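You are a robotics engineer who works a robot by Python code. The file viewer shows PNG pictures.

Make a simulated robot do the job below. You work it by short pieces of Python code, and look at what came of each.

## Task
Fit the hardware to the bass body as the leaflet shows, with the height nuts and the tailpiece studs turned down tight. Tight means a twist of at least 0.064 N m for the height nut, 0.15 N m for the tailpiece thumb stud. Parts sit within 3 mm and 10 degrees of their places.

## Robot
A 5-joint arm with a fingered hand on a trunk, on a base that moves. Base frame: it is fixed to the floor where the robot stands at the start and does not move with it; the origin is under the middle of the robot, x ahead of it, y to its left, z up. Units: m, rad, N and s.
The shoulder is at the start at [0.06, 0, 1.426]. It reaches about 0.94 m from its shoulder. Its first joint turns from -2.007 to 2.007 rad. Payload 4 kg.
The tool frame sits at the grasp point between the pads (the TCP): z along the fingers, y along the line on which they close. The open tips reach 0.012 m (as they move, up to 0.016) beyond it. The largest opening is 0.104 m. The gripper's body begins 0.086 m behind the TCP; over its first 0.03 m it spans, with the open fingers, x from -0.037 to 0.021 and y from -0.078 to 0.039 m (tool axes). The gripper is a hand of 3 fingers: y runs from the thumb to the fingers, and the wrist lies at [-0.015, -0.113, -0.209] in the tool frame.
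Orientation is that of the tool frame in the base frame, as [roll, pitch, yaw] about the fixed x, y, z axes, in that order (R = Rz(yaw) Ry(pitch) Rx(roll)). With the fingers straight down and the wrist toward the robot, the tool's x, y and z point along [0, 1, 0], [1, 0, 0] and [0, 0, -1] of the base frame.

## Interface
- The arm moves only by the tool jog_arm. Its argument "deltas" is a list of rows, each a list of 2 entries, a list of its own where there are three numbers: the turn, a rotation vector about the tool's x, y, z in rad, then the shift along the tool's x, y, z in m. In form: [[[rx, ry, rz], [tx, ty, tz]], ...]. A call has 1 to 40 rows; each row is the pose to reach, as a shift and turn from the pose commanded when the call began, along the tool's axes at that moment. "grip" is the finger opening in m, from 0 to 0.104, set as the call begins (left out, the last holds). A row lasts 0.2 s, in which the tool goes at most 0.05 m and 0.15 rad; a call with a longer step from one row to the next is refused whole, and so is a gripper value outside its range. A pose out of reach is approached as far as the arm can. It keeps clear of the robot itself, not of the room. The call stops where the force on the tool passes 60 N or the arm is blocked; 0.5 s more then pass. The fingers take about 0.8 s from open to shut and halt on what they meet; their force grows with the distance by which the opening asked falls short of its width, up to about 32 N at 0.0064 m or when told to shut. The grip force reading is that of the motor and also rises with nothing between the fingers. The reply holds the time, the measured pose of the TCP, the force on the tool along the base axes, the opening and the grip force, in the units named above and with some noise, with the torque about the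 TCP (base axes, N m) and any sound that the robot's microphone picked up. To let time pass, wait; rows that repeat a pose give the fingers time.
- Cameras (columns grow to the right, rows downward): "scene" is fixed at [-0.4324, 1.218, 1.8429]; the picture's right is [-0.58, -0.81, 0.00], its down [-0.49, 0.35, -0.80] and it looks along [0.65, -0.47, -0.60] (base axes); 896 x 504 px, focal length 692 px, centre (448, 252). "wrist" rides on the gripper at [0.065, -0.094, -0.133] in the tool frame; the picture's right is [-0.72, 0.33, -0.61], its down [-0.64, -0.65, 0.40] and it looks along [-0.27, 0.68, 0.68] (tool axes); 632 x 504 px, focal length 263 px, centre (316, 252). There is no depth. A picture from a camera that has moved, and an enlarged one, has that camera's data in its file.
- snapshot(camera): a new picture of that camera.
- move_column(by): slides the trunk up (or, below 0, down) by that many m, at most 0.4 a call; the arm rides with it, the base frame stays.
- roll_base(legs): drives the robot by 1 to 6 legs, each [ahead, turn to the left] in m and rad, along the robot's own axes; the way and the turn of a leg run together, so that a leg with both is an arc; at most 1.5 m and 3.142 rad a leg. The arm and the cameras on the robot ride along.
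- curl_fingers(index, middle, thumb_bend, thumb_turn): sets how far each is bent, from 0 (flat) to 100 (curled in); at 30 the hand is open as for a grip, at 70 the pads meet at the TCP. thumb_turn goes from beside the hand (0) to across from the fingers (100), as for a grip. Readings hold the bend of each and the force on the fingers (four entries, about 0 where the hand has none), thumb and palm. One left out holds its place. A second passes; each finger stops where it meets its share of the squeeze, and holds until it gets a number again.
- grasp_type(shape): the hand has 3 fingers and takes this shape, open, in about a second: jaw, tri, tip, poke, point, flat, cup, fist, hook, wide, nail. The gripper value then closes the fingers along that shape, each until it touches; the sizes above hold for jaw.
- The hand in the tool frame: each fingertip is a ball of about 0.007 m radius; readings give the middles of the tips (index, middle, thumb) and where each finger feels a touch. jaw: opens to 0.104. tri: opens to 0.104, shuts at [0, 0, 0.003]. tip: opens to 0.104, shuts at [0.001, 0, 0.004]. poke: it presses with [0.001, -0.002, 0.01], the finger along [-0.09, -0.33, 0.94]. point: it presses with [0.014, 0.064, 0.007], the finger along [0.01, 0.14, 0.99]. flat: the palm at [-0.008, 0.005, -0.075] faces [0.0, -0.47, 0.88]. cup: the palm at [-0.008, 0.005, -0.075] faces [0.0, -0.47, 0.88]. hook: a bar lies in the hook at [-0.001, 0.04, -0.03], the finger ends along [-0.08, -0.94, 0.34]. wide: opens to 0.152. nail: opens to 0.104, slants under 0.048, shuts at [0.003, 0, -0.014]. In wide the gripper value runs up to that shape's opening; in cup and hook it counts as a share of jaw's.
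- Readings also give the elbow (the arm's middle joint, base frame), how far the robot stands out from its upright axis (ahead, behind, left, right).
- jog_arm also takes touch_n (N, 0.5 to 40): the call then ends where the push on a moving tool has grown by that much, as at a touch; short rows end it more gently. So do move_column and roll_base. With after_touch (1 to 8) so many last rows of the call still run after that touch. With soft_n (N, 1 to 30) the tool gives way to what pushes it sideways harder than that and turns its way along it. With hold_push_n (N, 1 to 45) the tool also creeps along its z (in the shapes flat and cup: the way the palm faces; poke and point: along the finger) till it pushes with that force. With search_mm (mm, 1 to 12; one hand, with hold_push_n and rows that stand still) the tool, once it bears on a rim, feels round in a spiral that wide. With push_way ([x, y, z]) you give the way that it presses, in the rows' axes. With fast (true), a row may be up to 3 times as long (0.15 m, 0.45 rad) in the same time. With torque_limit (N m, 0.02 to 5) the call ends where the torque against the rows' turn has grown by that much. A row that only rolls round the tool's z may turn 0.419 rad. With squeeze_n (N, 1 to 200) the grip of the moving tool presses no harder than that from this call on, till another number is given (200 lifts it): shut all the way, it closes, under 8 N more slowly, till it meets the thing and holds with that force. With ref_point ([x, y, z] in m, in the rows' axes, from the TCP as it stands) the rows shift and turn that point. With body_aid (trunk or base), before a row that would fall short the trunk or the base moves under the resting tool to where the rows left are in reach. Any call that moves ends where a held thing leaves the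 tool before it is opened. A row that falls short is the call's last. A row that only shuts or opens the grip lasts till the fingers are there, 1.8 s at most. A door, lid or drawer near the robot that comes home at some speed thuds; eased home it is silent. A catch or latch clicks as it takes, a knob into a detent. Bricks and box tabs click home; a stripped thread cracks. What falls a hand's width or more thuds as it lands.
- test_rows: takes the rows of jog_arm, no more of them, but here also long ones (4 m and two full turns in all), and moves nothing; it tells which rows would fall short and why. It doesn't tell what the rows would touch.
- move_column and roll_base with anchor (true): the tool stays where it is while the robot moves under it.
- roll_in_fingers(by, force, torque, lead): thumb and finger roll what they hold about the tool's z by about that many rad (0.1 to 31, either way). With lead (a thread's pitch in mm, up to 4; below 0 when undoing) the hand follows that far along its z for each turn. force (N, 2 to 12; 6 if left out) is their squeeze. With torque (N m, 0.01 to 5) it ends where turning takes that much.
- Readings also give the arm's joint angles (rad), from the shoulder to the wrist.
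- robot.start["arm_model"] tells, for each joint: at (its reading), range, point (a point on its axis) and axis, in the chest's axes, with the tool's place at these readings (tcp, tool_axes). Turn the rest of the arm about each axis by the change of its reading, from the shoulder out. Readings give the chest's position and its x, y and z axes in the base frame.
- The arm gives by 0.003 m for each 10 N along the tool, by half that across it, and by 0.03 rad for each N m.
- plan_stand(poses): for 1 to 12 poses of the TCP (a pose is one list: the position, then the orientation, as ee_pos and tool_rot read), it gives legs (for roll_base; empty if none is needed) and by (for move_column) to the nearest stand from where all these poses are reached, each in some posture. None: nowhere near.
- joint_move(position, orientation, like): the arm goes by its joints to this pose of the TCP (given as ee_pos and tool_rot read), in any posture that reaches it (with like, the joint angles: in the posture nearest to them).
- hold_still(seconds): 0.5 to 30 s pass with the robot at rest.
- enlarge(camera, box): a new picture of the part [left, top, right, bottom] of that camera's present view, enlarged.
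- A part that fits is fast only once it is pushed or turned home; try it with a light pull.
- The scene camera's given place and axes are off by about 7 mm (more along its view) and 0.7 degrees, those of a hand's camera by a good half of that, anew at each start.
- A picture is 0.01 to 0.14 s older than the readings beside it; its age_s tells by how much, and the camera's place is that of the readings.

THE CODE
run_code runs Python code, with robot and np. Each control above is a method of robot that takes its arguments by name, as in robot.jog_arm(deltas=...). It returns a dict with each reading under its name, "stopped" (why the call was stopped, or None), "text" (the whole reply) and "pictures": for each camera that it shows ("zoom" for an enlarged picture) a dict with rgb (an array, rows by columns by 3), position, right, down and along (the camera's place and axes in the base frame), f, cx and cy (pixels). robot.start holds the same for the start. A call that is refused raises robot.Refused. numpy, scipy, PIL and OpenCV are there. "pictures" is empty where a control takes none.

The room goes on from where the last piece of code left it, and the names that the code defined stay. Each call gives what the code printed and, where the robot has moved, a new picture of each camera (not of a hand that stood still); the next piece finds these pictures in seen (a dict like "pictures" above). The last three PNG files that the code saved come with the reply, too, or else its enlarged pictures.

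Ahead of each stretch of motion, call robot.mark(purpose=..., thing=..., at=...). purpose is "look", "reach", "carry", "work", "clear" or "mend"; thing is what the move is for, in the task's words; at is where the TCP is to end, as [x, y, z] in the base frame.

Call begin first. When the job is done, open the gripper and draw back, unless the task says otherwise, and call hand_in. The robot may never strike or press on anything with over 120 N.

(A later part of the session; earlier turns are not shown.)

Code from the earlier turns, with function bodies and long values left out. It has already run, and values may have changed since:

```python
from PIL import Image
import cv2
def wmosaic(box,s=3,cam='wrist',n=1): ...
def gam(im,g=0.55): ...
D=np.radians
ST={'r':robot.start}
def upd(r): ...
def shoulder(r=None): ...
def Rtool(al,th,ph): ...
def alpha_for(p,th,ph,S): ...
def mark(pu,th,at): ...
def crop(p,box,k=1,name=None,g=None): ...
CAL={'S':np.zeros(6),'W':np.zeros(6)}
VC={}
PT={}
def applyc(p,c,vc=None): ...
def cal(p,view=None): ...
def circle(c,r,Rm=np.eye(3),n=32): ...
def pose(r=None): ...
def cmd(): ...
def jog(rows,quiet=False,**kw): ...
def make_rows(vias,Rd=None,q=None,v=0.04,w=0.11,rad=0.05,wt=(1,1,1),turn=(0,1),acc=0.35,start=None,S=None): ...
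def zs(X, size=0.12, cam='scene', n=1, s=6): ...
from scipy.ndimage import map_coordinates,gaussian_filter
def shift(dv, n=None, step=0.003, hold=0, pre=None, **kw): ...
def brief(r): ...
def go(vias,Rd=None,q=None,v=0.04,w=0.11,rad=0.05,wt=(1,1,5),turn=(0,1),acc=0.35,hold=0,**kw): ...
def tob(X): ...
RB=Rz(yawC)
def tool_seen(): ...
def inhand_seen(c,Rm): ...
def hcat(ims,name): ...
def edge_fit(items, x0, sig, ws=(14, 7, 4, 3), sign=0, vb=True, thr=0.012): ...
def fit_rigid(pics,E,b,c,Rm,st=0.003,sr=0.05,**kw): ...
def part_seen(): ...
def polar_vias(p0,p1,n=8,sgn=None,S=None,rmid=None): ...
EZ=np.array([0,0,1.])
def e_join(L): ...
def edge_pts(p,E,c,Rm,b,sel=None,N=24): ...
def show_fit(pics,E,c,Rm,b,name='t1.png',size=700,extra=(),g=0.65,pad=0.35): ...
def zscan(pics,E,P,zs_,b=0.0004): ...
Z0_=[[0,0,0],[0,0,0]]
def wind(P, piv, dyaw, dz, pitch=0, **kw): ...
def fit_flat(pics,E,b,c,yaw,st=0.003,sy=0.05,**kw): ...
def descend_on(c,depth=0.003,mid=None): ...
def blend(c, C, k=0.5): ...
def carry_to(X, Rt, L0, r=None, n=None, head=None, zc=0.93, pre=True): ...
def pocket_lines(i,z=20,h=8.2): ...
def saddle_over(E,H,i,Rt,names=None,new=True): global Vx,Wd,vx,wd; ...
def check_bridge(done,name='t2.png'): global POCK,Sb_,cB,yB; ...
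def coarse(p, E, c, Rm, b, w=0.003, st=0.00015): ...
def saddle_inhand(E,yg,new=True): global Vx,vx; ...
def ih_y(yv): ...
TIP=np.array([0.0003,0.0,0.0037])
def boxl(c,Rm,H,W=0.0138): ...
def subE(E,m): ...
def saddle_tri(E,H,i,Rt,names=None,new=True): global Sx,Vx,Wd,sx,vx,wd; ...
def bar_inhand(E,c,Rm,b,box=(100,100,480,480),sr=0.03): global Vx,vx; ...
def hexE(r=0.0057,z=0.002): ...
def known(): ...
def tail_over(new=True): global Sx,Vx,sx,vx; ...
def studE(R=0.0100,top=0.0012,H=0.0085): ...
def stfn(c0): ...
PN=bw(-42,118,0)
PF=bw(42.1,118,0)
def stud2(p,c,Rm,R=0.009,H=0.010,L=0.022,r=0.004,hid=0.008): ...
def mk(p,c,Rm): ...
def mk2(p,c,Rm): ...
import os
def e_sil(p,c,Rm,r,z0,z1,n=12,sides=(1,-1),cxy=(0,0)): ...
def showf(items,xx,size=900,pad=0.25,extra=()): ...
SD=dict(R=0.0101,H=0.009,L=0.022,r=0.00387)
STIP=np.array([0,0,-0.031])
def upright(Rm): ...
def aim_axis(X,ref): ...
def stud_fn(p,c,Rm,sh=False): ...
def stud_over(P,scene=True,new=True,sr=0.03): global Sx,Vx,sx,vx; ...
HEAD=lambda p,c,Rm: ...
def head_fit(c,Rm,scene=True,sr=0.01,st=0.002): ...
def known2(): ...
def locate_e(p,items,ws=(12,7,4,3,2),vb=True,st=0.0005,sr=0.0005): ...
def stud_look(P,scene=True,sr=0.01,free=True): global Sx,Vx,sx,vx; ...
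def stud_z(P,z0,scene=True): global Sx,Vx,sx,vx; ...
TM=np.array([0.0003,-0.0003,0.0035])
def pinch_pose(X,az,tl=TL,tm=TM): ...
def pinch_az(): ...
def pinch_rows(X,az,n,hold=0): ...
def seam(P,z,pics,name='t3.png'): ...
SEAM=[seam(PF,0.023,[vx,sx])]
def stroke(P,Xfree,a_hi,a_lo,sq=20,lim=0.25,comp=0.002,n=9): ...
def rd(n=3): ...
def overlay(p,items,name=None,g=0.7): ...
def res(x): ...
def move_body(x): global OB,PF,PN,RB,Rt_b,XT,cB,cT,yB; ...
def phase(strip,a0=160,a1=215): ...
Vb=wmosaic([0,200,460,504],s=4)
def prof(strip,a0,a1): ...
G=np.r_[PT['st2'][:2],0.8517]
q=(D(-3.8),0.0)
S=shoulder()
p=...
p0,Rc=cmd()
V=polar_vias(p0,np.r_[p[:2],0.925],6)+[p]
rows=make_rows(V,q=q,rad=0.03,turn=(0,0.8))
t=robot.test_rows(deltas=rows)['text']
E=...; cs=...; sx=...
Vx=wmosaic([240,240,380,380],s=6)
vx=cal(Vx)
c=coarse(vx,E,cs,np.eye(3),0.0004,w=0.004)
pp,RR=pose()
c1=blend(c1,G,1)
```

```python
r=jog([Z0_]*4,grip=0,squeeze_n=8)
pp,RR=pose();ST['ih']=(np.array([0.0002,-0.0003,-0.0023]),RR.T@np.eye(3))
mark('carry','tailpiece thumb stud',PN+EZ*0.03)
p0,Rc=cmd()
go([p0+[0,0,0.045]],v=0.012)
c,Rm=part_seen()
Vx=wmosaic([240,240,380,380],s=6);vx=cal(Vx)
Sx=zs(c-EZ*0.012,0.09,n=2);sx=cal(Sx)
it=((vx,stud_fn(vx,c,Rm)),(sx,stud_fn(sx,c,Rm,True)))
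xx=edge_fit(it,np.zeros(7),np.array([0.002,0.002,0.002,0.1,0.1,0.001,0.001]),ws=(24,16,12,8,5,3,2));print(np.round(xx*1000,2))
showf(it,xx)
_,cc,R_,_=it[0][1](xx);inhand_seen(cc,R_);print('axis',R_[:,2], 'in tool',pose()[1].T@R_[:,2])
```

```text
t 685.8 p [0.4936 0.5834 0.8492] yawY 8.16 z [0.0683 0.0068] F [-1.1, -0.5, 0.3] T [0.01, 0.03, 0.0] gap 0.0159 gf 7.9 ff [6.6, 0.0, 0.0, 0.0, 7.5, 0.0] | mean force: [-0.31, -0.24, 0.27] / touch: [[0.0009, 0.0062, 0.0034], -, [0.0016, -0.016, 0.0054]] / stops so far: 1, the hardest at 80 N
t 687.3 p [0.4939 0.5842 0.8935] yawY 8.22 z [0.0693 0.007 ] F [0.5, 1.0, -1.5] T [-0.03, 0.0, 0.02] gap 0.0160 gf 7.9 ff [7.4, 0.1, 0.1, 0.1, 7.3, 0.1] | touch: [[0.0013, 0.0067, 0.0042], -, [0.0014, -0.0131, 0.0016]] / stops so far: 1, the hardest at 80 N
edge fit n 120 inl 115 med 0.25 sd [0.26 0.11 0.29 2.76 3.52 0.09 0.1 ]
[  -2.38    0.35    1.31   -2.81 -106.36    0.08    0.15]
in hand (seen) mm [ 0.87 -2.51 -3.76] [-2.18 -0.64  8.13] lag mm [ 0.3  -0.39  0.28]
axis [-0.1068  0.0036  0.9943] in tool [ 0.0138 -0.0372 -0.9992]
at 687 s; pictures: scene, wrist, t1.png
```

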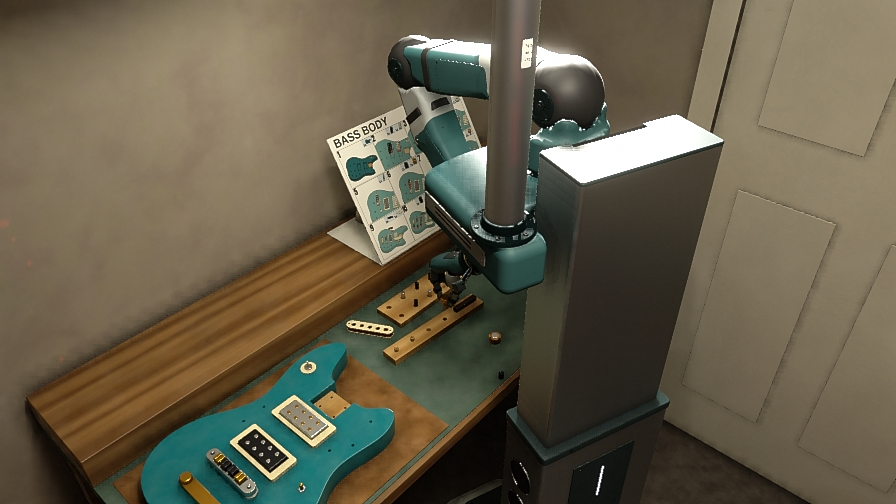

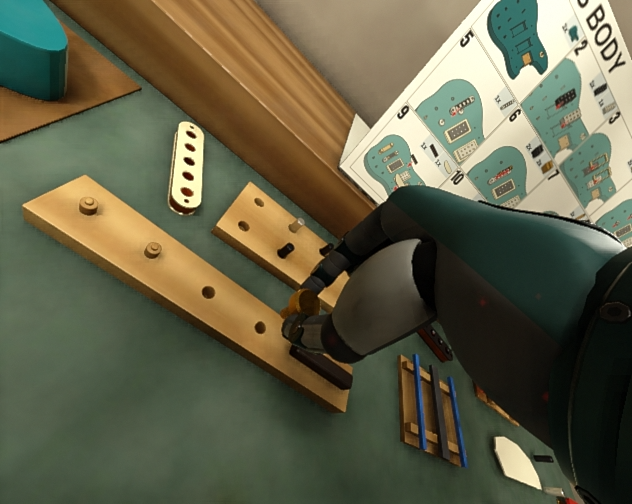

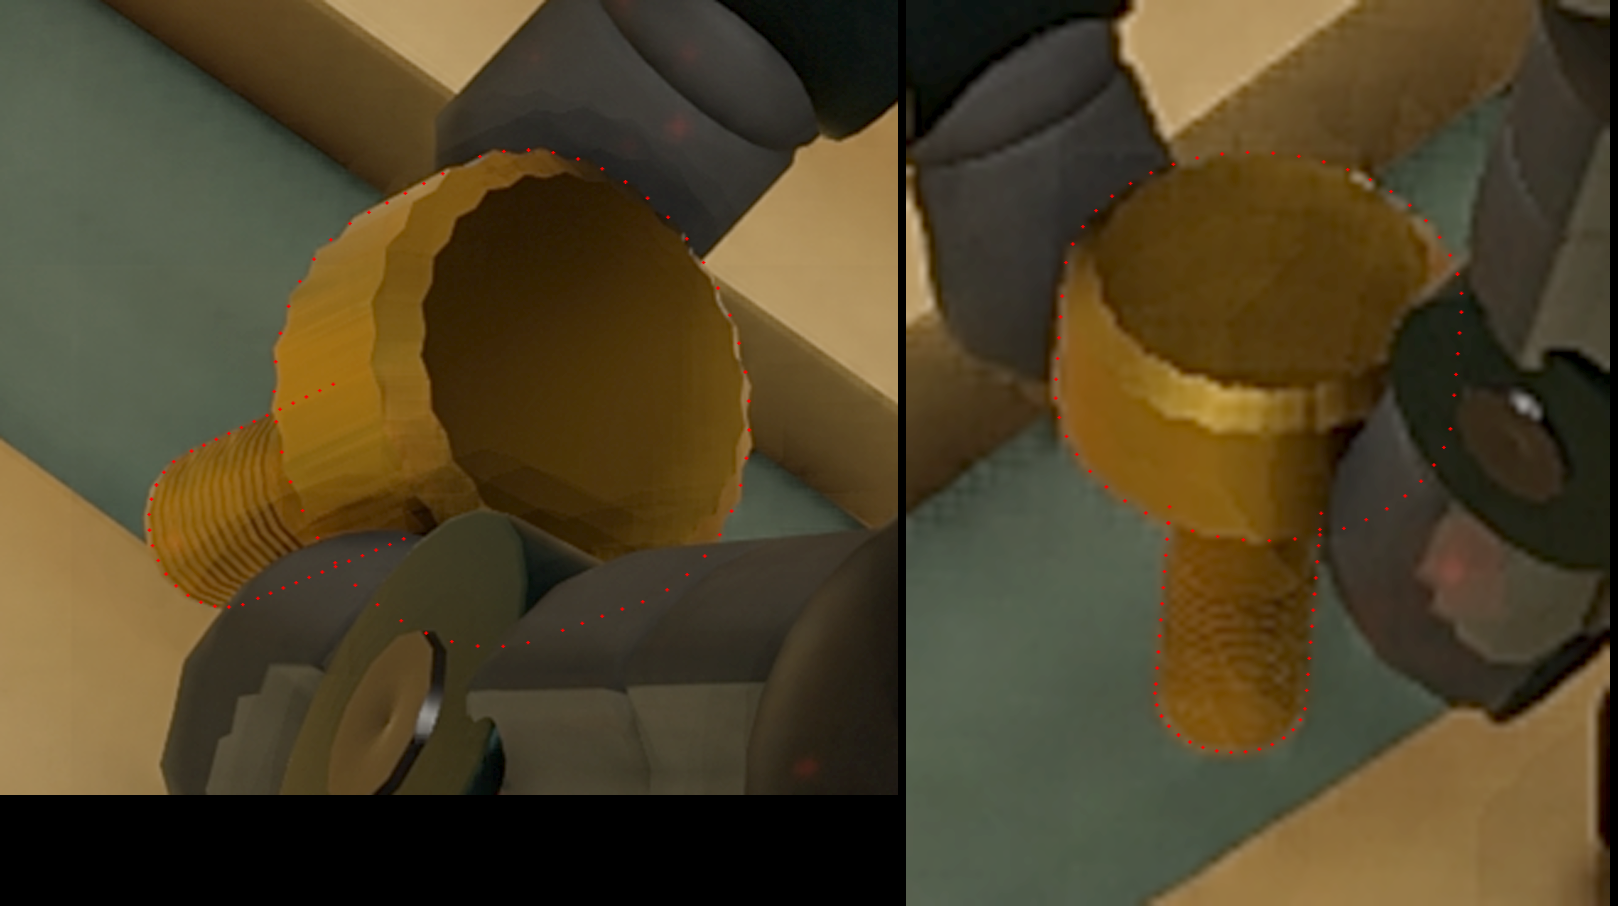

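```python
p,q=aim_axis(PN+EZ*0.020,STIP)
p0,Rc=cmd()
top=np.r_[p[:2],0.945]
V=polar_vias(np.r_[p0[:2],0.945],top,6)
V=[np.r_[p0[:2]*0.5+V[0][:2]*0.5,0.935]]+V+[p]
rows=make_rows(V,q=q,rad=0.03,turn=(0,0.8));t=robot.test_rows(deltas=rows)['text'];print(len(rows),t)
def known3(): return known2()+[(studE(0.0101,0.0012,0.009),PF+EZ*0.023,np.eye(3),0.0004)]
def wloc(box=(0,100,460,504)):
    global Vx,vx
    Vx=wmosaic(list(box),s=4);vx=locate_e(Vx,known3(),st=0.002,sr=0.006,ws=(24,16,12,7,4,3,2));return vx
if t.startswith('every'):
    jog(rows)
    wloc();overlay(vx,known3(),'t2.png')
    c,Rm=part_seen();print('by hand: top',tob(c),'tip',tob(c+Rm@STIP))
    it=[(vx,stud_fn(vx,c,Rm))]
    xx=edge_fit(it,np.zeros(7),np.array([0.0005,0.0005,0.0005,0.02,0.02,0.0005,0.0005]),ws=(12,8,5,3,2));print(np.round(xx*1000,2))
    _,c1,Rm1,_=it[0][1](xx);print('seen: top',tob(c1),'tip',tob(c1+Rm1@STIP))
    showf(it,xx,extra=[circle(PN+EZ*0.014,0.0065),circle(PN+EZ*0.0024,0.004)],pad=0.2)
```

```text
aim [0.2916 1.1552 0.9115] [2.1237 1.3856] res 9.248126535013666e-10
20 every row is in reach
fingertips at the last pose, as now bent (base frame): [[0.292, 1.166, 0.907], [0.301, 1.153, 0.97], [0.29, 1.137, 0.909]]
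t 692.5 p [0.292  1.155  0.9123] yawY 83.69 z [-0.0186 -0.0317] F [0.8, 0.8, -0.6] T [-0.01, -0.02, -0.01] gap 0.0161 gf 8.5 ff [7.1, 0.0, 0.0, 0.1, 7.2, 0.0] | touch: [[0.0006, 0.0073, 0.005], -, [0.001, -0.013, 0.0034]] / stops so far: 1, the hardest at 80 N
  locate [-0.12  0.43 -0.56 -3.53 -3.9  -1.44] n 161 inl 144 med 0.38
by hand: top [-42.3511 117.5086  52.1369] tip [-42.3277 117.5154  21.137 ]
edge fit n 45 inl 41 med 0.39 sd [0.18 0.27 0.4  6.78 6.75 0.5  0.5 ]
[ -0.13  -0.06  -0.17 -35.78  58.2    0.     0.  ]
seen: top [-42.4919 117.4866  51.9641] tip [-44.4894 116.8654  21.0348]
at 692 s; pictures: scene, wrist, t1.png
```

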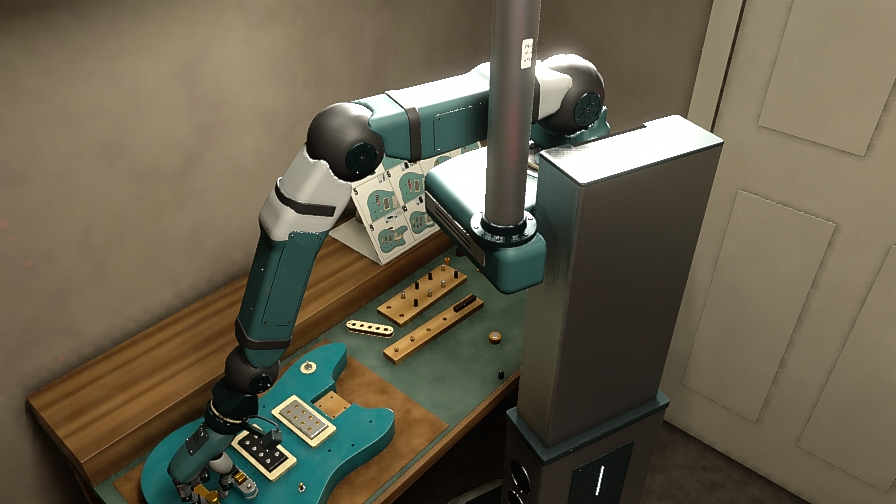

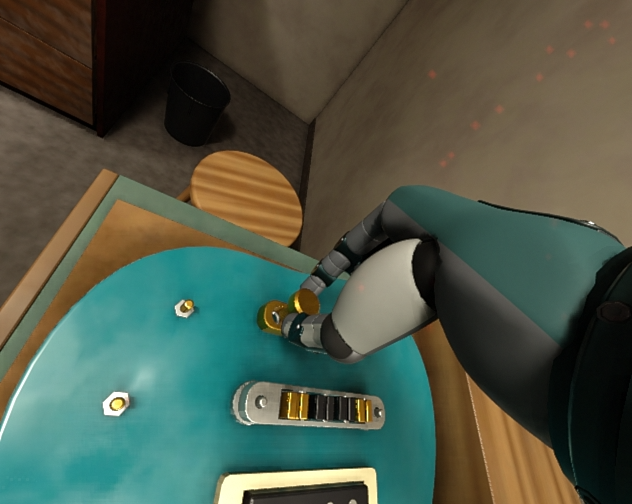

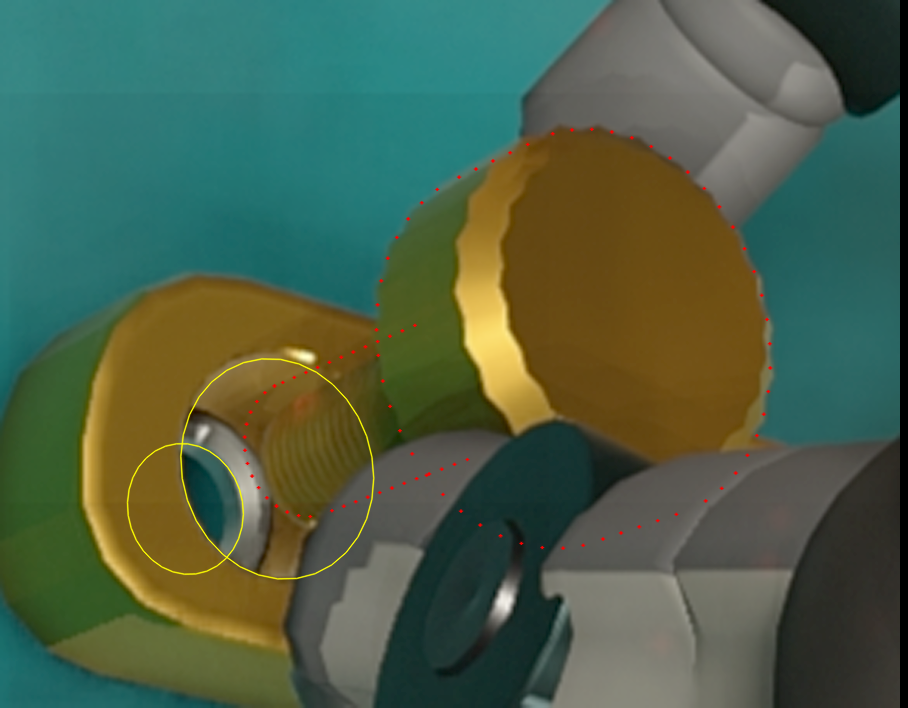

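```python
V2=wmosaic([250,270,350,350],s=6,n=3);v2=applyc(V2,CAL['W'],VC['now'])
Sx=wmosaic([170,460,250,504],s=6,cam='scene',n=3);sx=cal(Sx)
ims=[]
for p_ in(v2,sx):
    show_fit([p_],stud2(p_,c,Rm,**SD),c,Rm,0.0004,name='t2.png',size=900,pad=0.15,g=0.8);ims.append(np.array(Image.open('t2.png')))
os.remove('t2.png');hcat(ims,'t1.png')
c1,Rm1=head_fit(c,Rm,sr=0.003);hcat(ims,'t1.png')
```

```text
edge fit n 73 inl 66 med 0.31 sd [0.31 0.42 0.69 3.09 3.   0.39 0.42]
seen: top [-40.7074 119.1995  48.3295] tip [-40.6827 119.1954  17.3295] [ 1.5  -1.79]
at 692 s; pictures: t1.png
```

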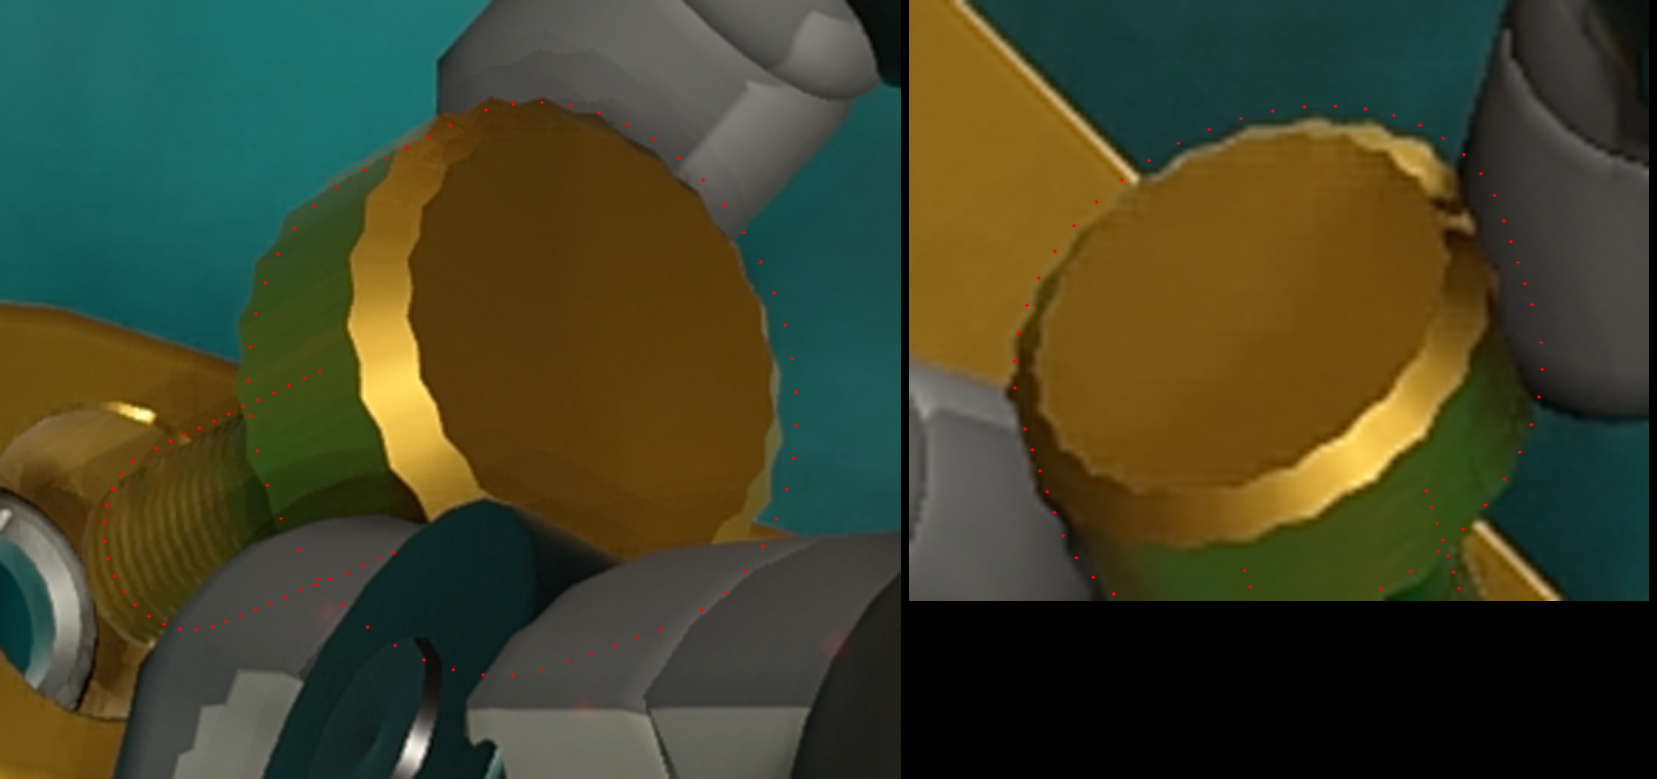

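```python
c,Rm=part_seen()
c1,Rm1=fit_rigid([vx],HEAD(vx,c,Rm),0.0004,c,Rm,st=0.0004,sr=0.002,ws=(10,6,4,3));print(tob(c1));inhand_seen(c1,Rm1)
tip=c1+Rm1@STIP;d=PN-tip;d[2]=0
shift([0,0,-0.015],n=4,pre=d*0.7)
def head_now(st=0.0004,sr=0.002):
    wloc();c,Rm=part_seen();print('by hand: top',tob(c),'tip',tob(c+Rm@STIP))
    c1,Rm1=fit_rigid([vx],HEAD(vx,c,Rm),0.0004,c,Rm,st=st,sr=sr,ws=(10,6,4,3));print('seen: top',tob(c1),'tip',tob(c1+Rm1@STIP))
    show_fit([vx],HEAD(vx,c1,Rm1),c1,Rm1,0.0004,pad=0.7,size=900,extra=[circle(PN+EZ*0.014,0.0065)]);return c1,Rm1
c1,Rm1=head_now()
```

```text
edge fit n 41 inl 33 med 0.4 sd [0.32 0.44 0.72 2.01 2.01 2.  ]
[-40.7527 119.155   48.4287]
in hand (seen) mm [-0.09 -0.28 -0.15] [-2.18 -0.64  8.13] lag mm [-0.34 -0.5   1.14]
t 693.7 p [0.2909 1.1532 0.8967] yawY 83.70 z [-0.0206 -0.0315] F [0.2, -0.4, -0.1] T [0.02, -0.02, 0.04] gap 0.0161 gf 8.4 ff [7.1, 0.0, 0.0, 0.0, 7.1, 0.0] | touch: [[0.0012, 0.007, 0.0037], -, [0.0007, -0.0128, 0.0031]] / stops so far: 1, the hardest at 80 N
  locate [ 0.55 -1.01 -0.51  0.97 -2.57  0.52] n 159 inl 135 med 0.45
by hand: top [-41.3255 118.0719  32.6824] tip [-41.2904 118.2163   1.6828]
edge fit n 40 inl 32 med 0.51 sd [0.15 0.19 0.31 2.   2.   2.  ]
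seen: top [-41.3982 118.1515  32.624 ] tip [-41.3647 118.2963   1.6244]
at 694 s; pictures: scene, wrist, t1.png
```

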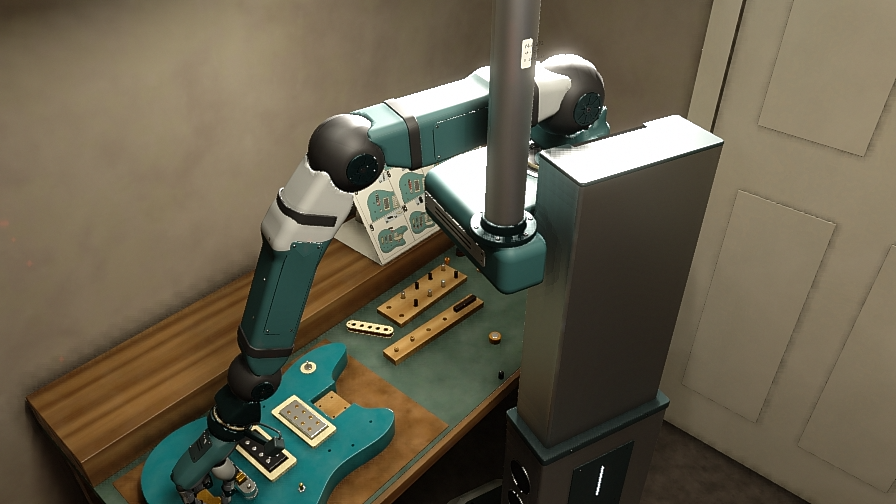

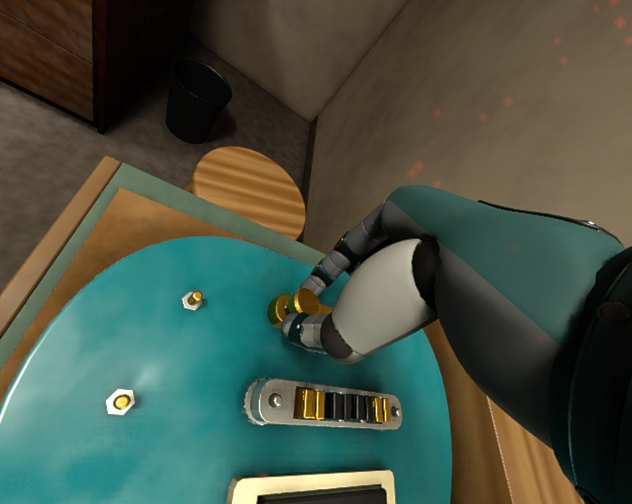

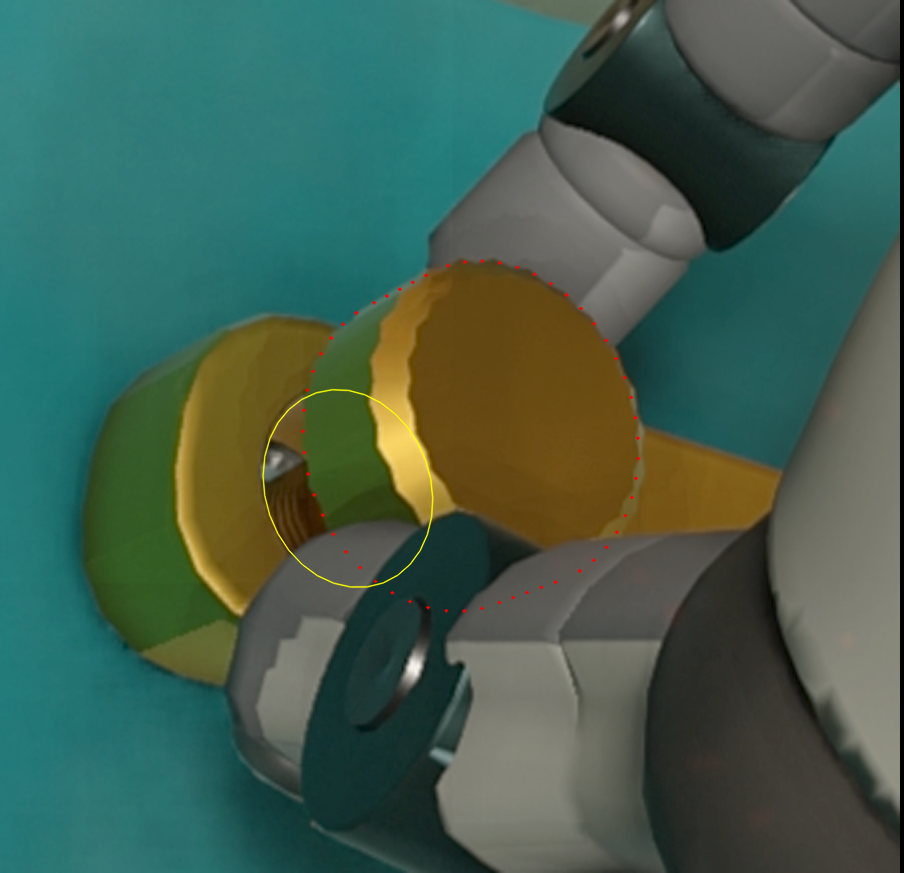

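```python
c1,Rm1=part_seen();ih_y(-0.0024);c2,Rm2=part_seen();print('by touch: top',tob(c2),'tip',tob(c2+Rm2@STIP))
Sx=wmosaic([160,455,250,504],s=6,cam='scene',n=3);sx=cal(Sx)
im=gam(sx['rgb'],0.8).copy();k=3;q_=crop(sx,[0,0,im.shape[1],im.shape[0]],k,g=0.8);im=np.ascontiguousarray(q_['rgb']).copy()
for cc,col in((c1,(255,0,0)),(c2,(0,0,255))):
    for u,v in edge_pts(q_,HEAD(q_,cc,Rm2),cc,Rm2,0.0004)[0]: cv2.circle(im,(int(u),int(v)),2,col,-1)
for it in known3():
    for u,v in edge_pts(q_,*it)[0]: cv2.circle(im,(int(u),int(v)),2,(255,255,255),-1)
Image.fromarray(im).save('t1.png')
```

```text
in hand [ 1.39 -2.4  -3.16]
by touch: top [-43.3792 116.6809  35.7824] tip [-43.3441 116.8253   4.7828]
at 694 s; pictures: t1.png
```

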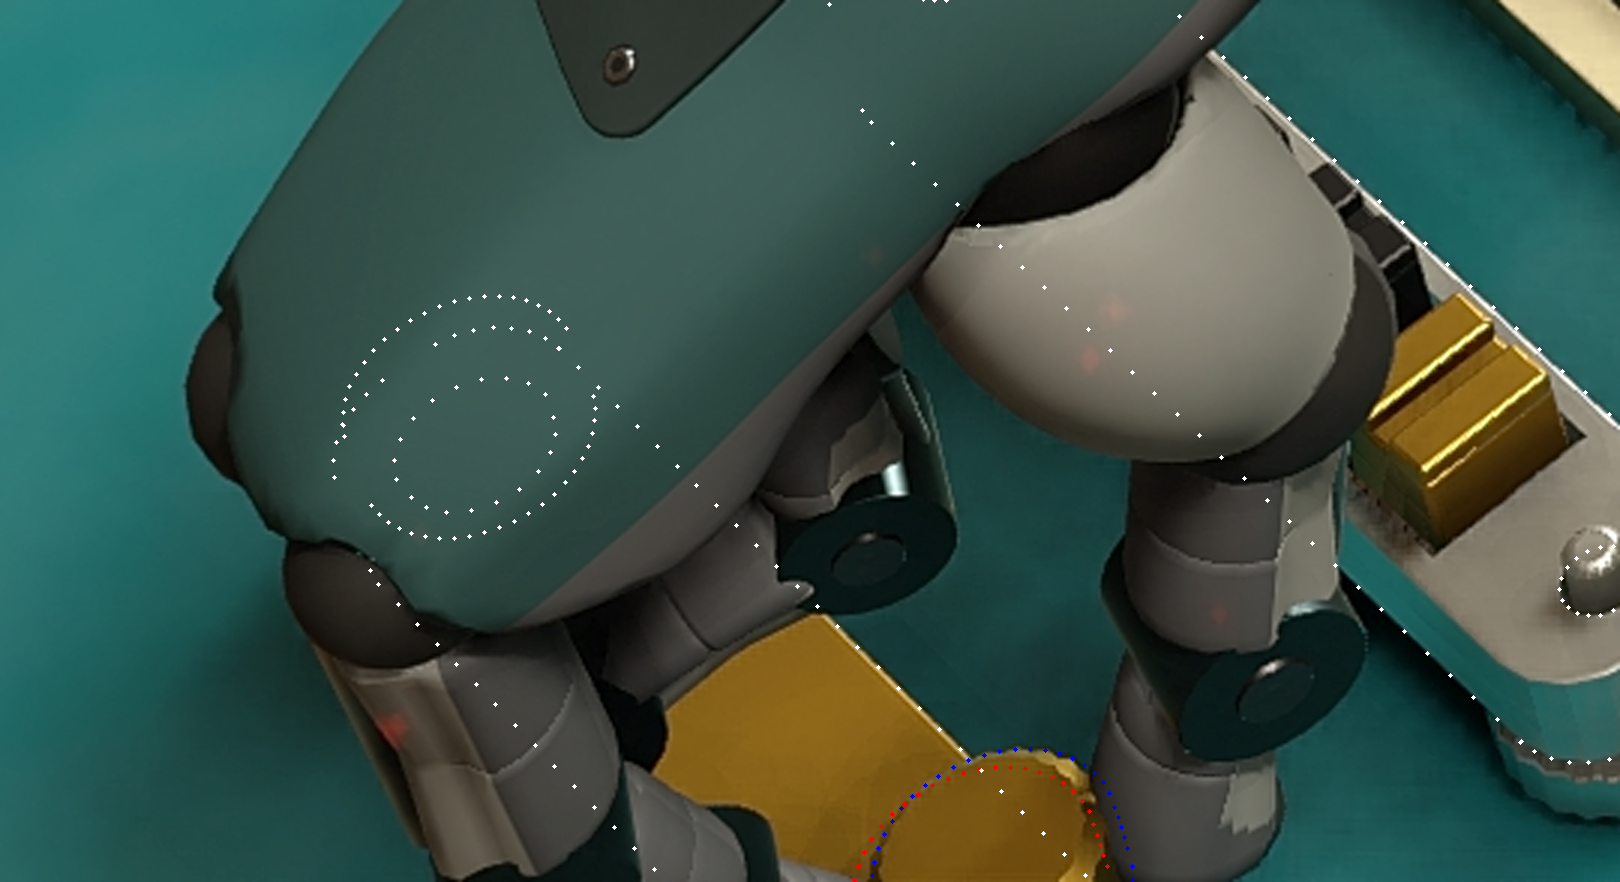

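```python
shift([0,0,-0.0108],n=9,pre=RB@np.array([0.0011,0.0011,0]),touch_n=3)
wloc();c,Rm=part_seen();print('by hand: top',tob(c),'tip',tob(c+Rm@STIP))
E=studE(0.0101,0.0012,0.009)
z,_=zscan([vx],E,PN,np.arange(0.022,0.038,0.0001));print('z if on axis',z)
show_fit([vx],E,PN+EZ*z,np.eye(3),0.0004,pad=0.7,size=900)
```

```text
t 695.9 p [0.2914 1.1557 0.8896] yawY 83.64 z [-0.0186 -0.0317] F [-1.0, -0.9, -0.3] T [0.06, 0.0, 0.0] gap 0.0153 gf 7.4 ff [6.8, 0.1, 0.2, 0.0, 7.2, 0.0] STOPPED: stopped in row 9: the force on the tool changed by as much as was asked; the commanded pose now lies on the row's line, as far along as the tool got | touch: [[0.0004, 0.0072, 0.0041], -, [0.0012, -0.0131, 0.002]] / stops so far: 1, the hardest at 80 N / stopped in row 9: the force on the tool changed by as much as was asked; the commanded pose now lies on the row's line, as far along as the tool got
  locate [-0.14 -0.36  0.73  1.41  0.71 -1.52] n 153 inl 127 med 0.43
by hand: top [-42.1528 117.7856  28.6241] tip [-42.1011 118.0079  -2.3751]
z if on axis 0.02839999999999996
at 696 s; pictures: scene, wrist, t1.png
```

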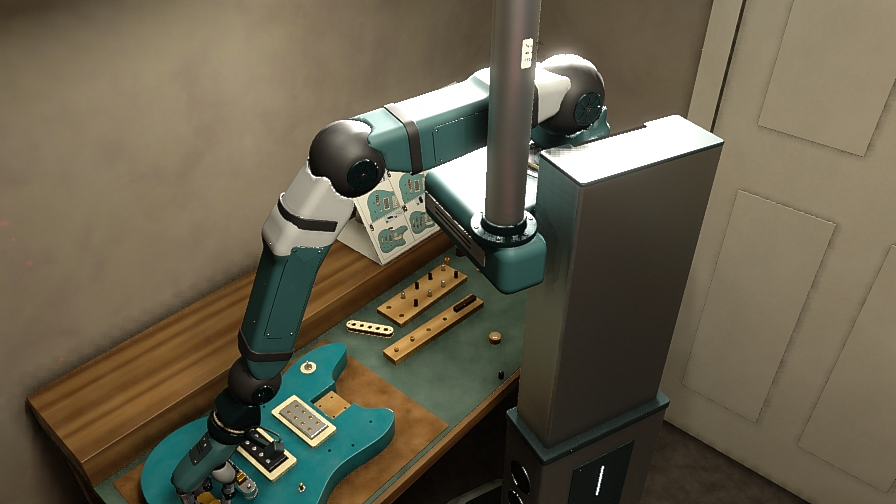

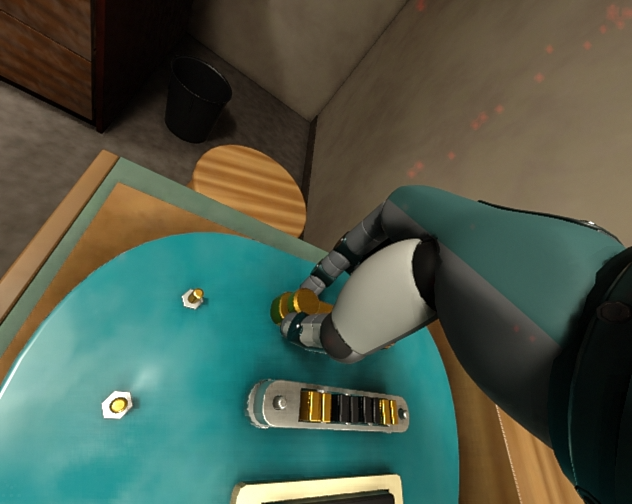

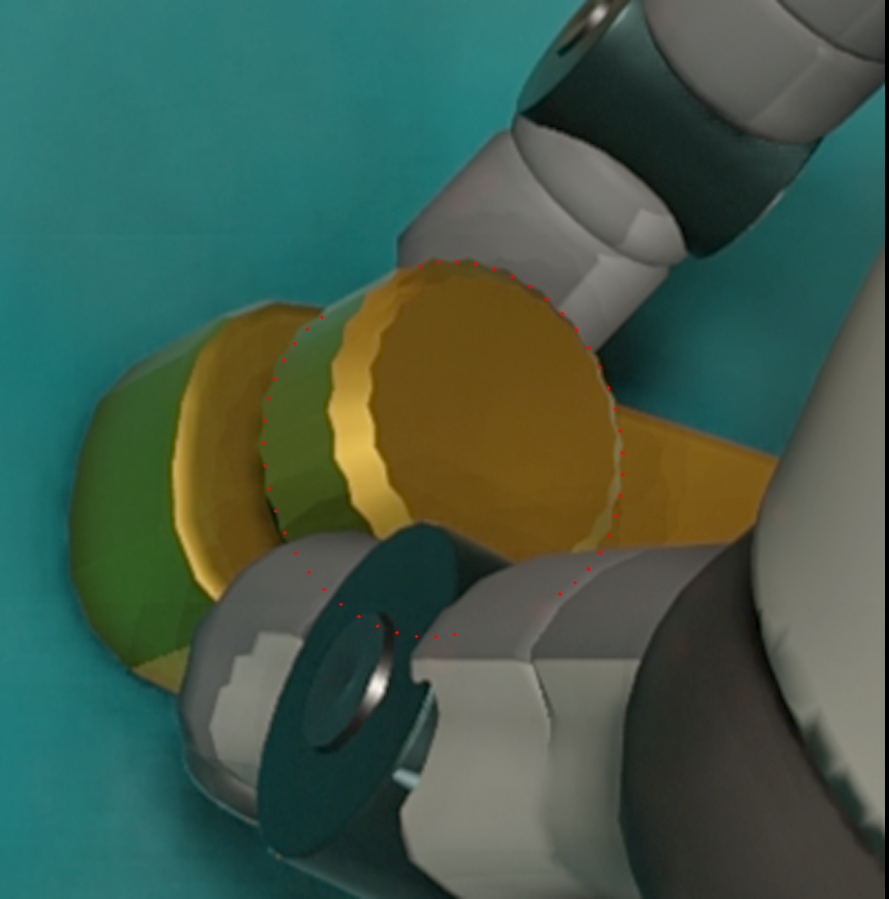

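```python
mark('work','tailpiece thumb stud',PN+EZ*0.024)
ps,Rs=tool_seen();zb=tob(ps+Rs@TIP)[2];print('ball mid',tob(ps+Rs@TIP))
jog([Z0_],grip=0.026,squeeze_n=200)
wind(PN+np.array([-1,-0.9,0])*0.0003,TIP,0,(23.6-zb)/1000,pitch=D(-3))
def stud_w(P,z0=None,name='t1.png'):
    wloc();E=studE(0.0101,0.0012,0.009)
    z,_=zscan([vx],E,P,np.arange(0.021,0.031,0.0001));ps,Rs=tool_seen()
    print('top z %.1f'%(z*1000),'ball mid',np.round(tob(ps+Rs@TM),1),'tips',[np.round(tob(ps+Rs@np.array(t)),1) for t in ST['r']['fingertips'][::2]])
    cc,_=fit_flat([vx],E,0.0004,P+EZ*(z if z0 is None else z0),0,st=0.0003,sy=1e-4,ws=(4,3,2),vb=False)
    k=seam(np.r_[cc[:2],P[2]],z if z0 is None else z0,[vx])
    try:
        th,r=prof(k,178,232);kk=np.linalg.lstsq(np.stack([np.cos(24*th),np.sin(24*th)],1),r,rcond=None)[0];print('knurl phase %.1f (%.1f)'%(np.degrees(np.arctan2(kk[1],kk[0]))/24,np.hypot(*kk)),'centre',np.round(tob(cc),2))
    except Exception as e: print(e)
    SE2.append(k);show_fit([vx],E,P+EZ*z,np.eye(3),0.0004,pad=0.5,size=700,name=name);Image.fromarray(np.vstack(SE2[-6:])).save('t3.png')
    return z
SE2=[];z=stud_w(PN)
```

```text
ball mid [-40.4568 119.4911  21.6801]
t 698.0 p [0.293  1.1559 0.8895] yawY 83.70 z [-0.0197 -0.0326] F [-0.5, 0.0, -0.3] T [0.01, 0.02, 0.01] gap 0.0262 gf 0.0 ff [0.0, 0.0, 0.0, 0.0, 0.0, 0.0] | mean force: [-0.24, 0.05, 0.25] / stops so far: 1, the hardest at 80 N
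[-0.6 -1.4  1.9] [-3.      0.0589]
t 699.0 p [0.2917 1.1535 0.8912] yawY 84.91 z [0.0018 0.0536] F [0.2, -0.6, 0.2] T [0.01, -0.02, -0.04] gap 0.0262 gf 0.0 ff [0.1, 0.1, 0.0, 0.0, 0.0, 0.1] | stops so far: 1, the hardest at 80 N
  locate [ 0.78  0.01  0.74  2.9  -2.87 -0.17] n 167 inl 135 med 0.44
top z 28.3 ball mid [-41.3 117.9  23.4] tips [array([-33.6, 136.8,  24.2]), array([-48. ,  98.3,  22.6])]
knurl phase -3.5 (3.9) centre [-42.16 118.2   28.3 ]
at 699 s; pictures: scene, wrist, t1.png, t3.png
```

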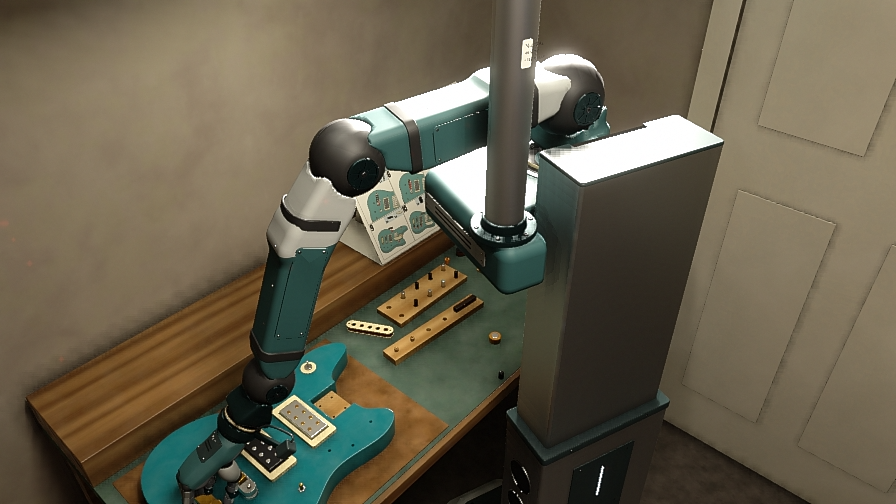

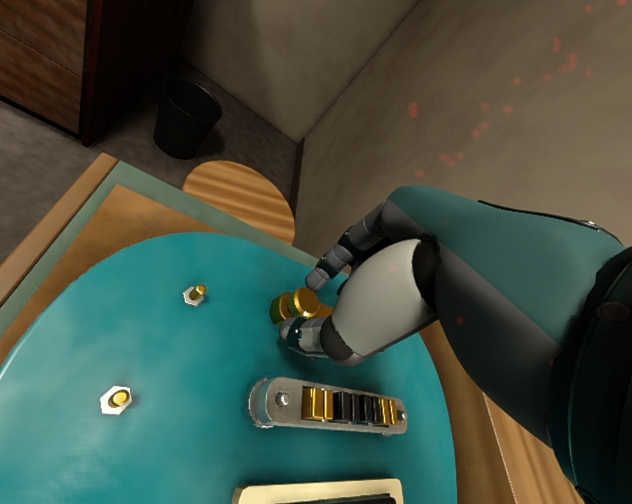

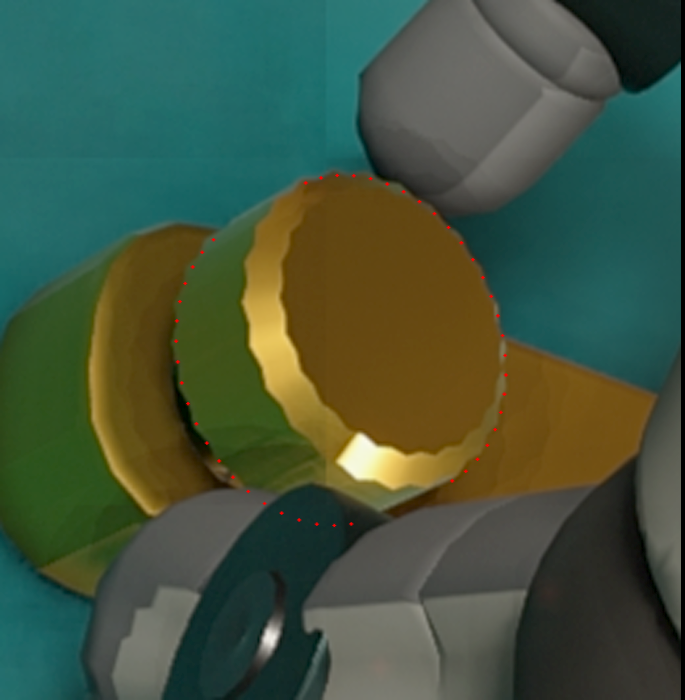

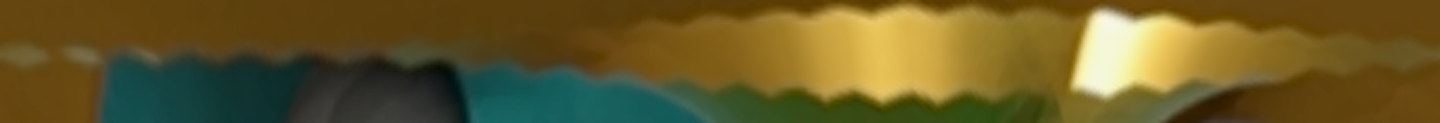

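```python
r=upd(robot.roll_in_fingers(by=12.57,force=6,torque=0.19,lead=1.1));brief(r)
z=stud_w(PN)
```

```text
t 737.4 p [0.2908 1.1551 0.8878] yawY 84.86 z [0.0017 0.0526] F [0.0, 0.0, 0.9] T [-0.02, -0.03, -0.02] gap 0.0192 gf 0.0 ff [0.1, 0.1, 0.0, 0.0, 0.1, 0.0] | mean force: [0.13, 0.17, 0.02] / stops so far: 1, the hardest at 80 N / fingers rolled: 12.619 / strokes: 18
  locate [ 0.89 -0.68 -0.69 -0.32 -0.39 -1.77] n 156 inl 129 med 0.41
top z 25.0 ball mid [-41.3 118.   20.9] tips [array([-42.6, 135.7,  20. ]), array([-40.2,  97.6,  20.4])]
knurl phase -7.1 (3.7) centre [-42.21 118.13  25.  ]
at 737 s; pictures: scene, wrist, t1.png, t3.png
```

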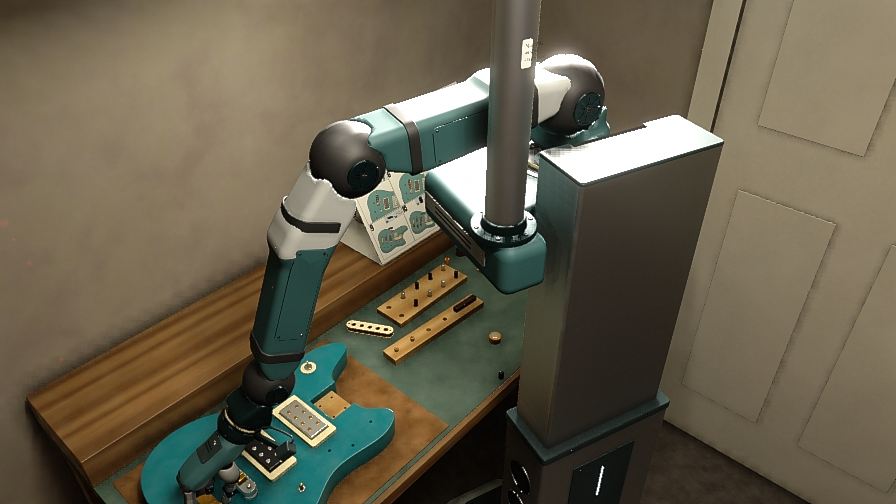

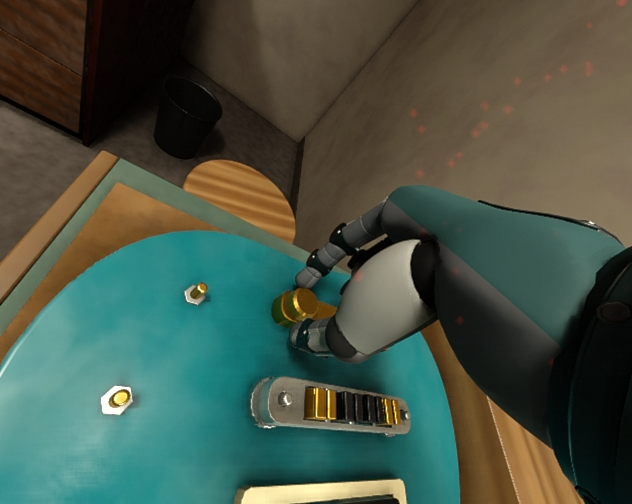

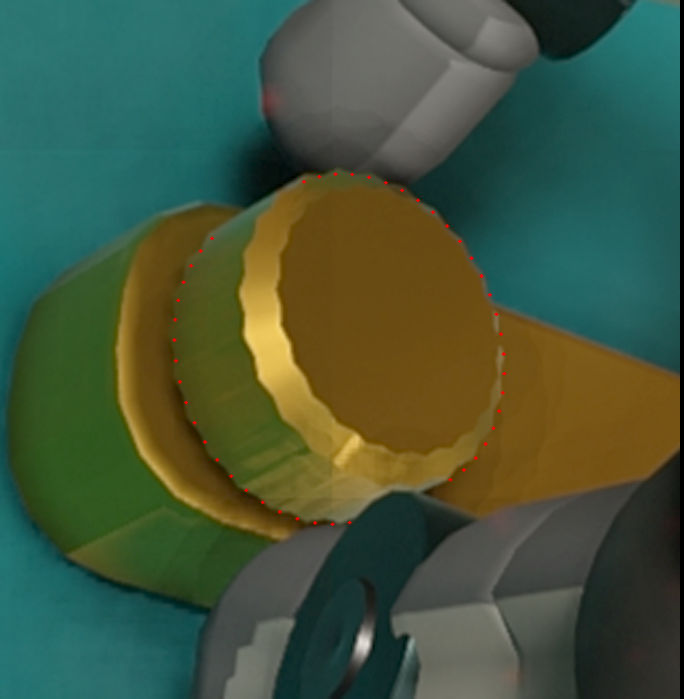

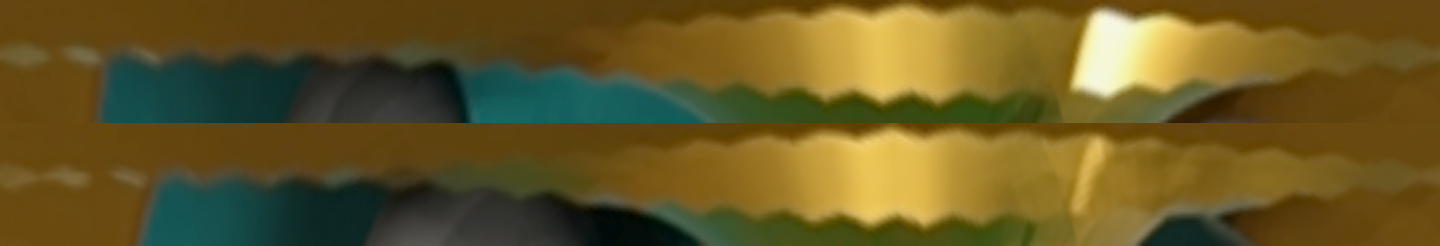

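```python
r=upd(robot.roll_in_fingers(by=8.0,force=12,lead=0.3));brief(r)
z=stud_w(PN)
```

```text
t 766.0 p [0.2912 1.1527 0.8871] yawY 84.86 z [0.0017 0.0526] F [0.4, -0.5, 0.8] T [-0.02, -0.03, -0.02] gap 0.0188 gf 12.0 ff [9.1, 0.0, 0.0, 0.0, 9.5, 0.0] STOPPED: the wrist has no room to roll | mean force: [0.57, -0.29, 0.01] / touch: [[0.0009, 0.0094, 0.0039], -, [0.0012, -0.0113, 0.0028]] / stops so far: 1, the hardest at 80 N / fingers rolled: 6.999 / strokes: 10 / stopped: the wrist has no room to roll
  locate [ 0.54  0.35 -0.67 -0.84 -1.97  0.08] n 158 inl 137 med 0.44
top z 23.2 ball mid [-41.4 118.   20.1] tips [array([-37.5, 130.9,  21.2]), array([-46.2, 102.9,  20.4])]
knurl phase -4.3 (3.5) centre [-42.08 118.1   23.2 ]
at 766 s; pictures: scene, wrist, t1.png, t3.png
```

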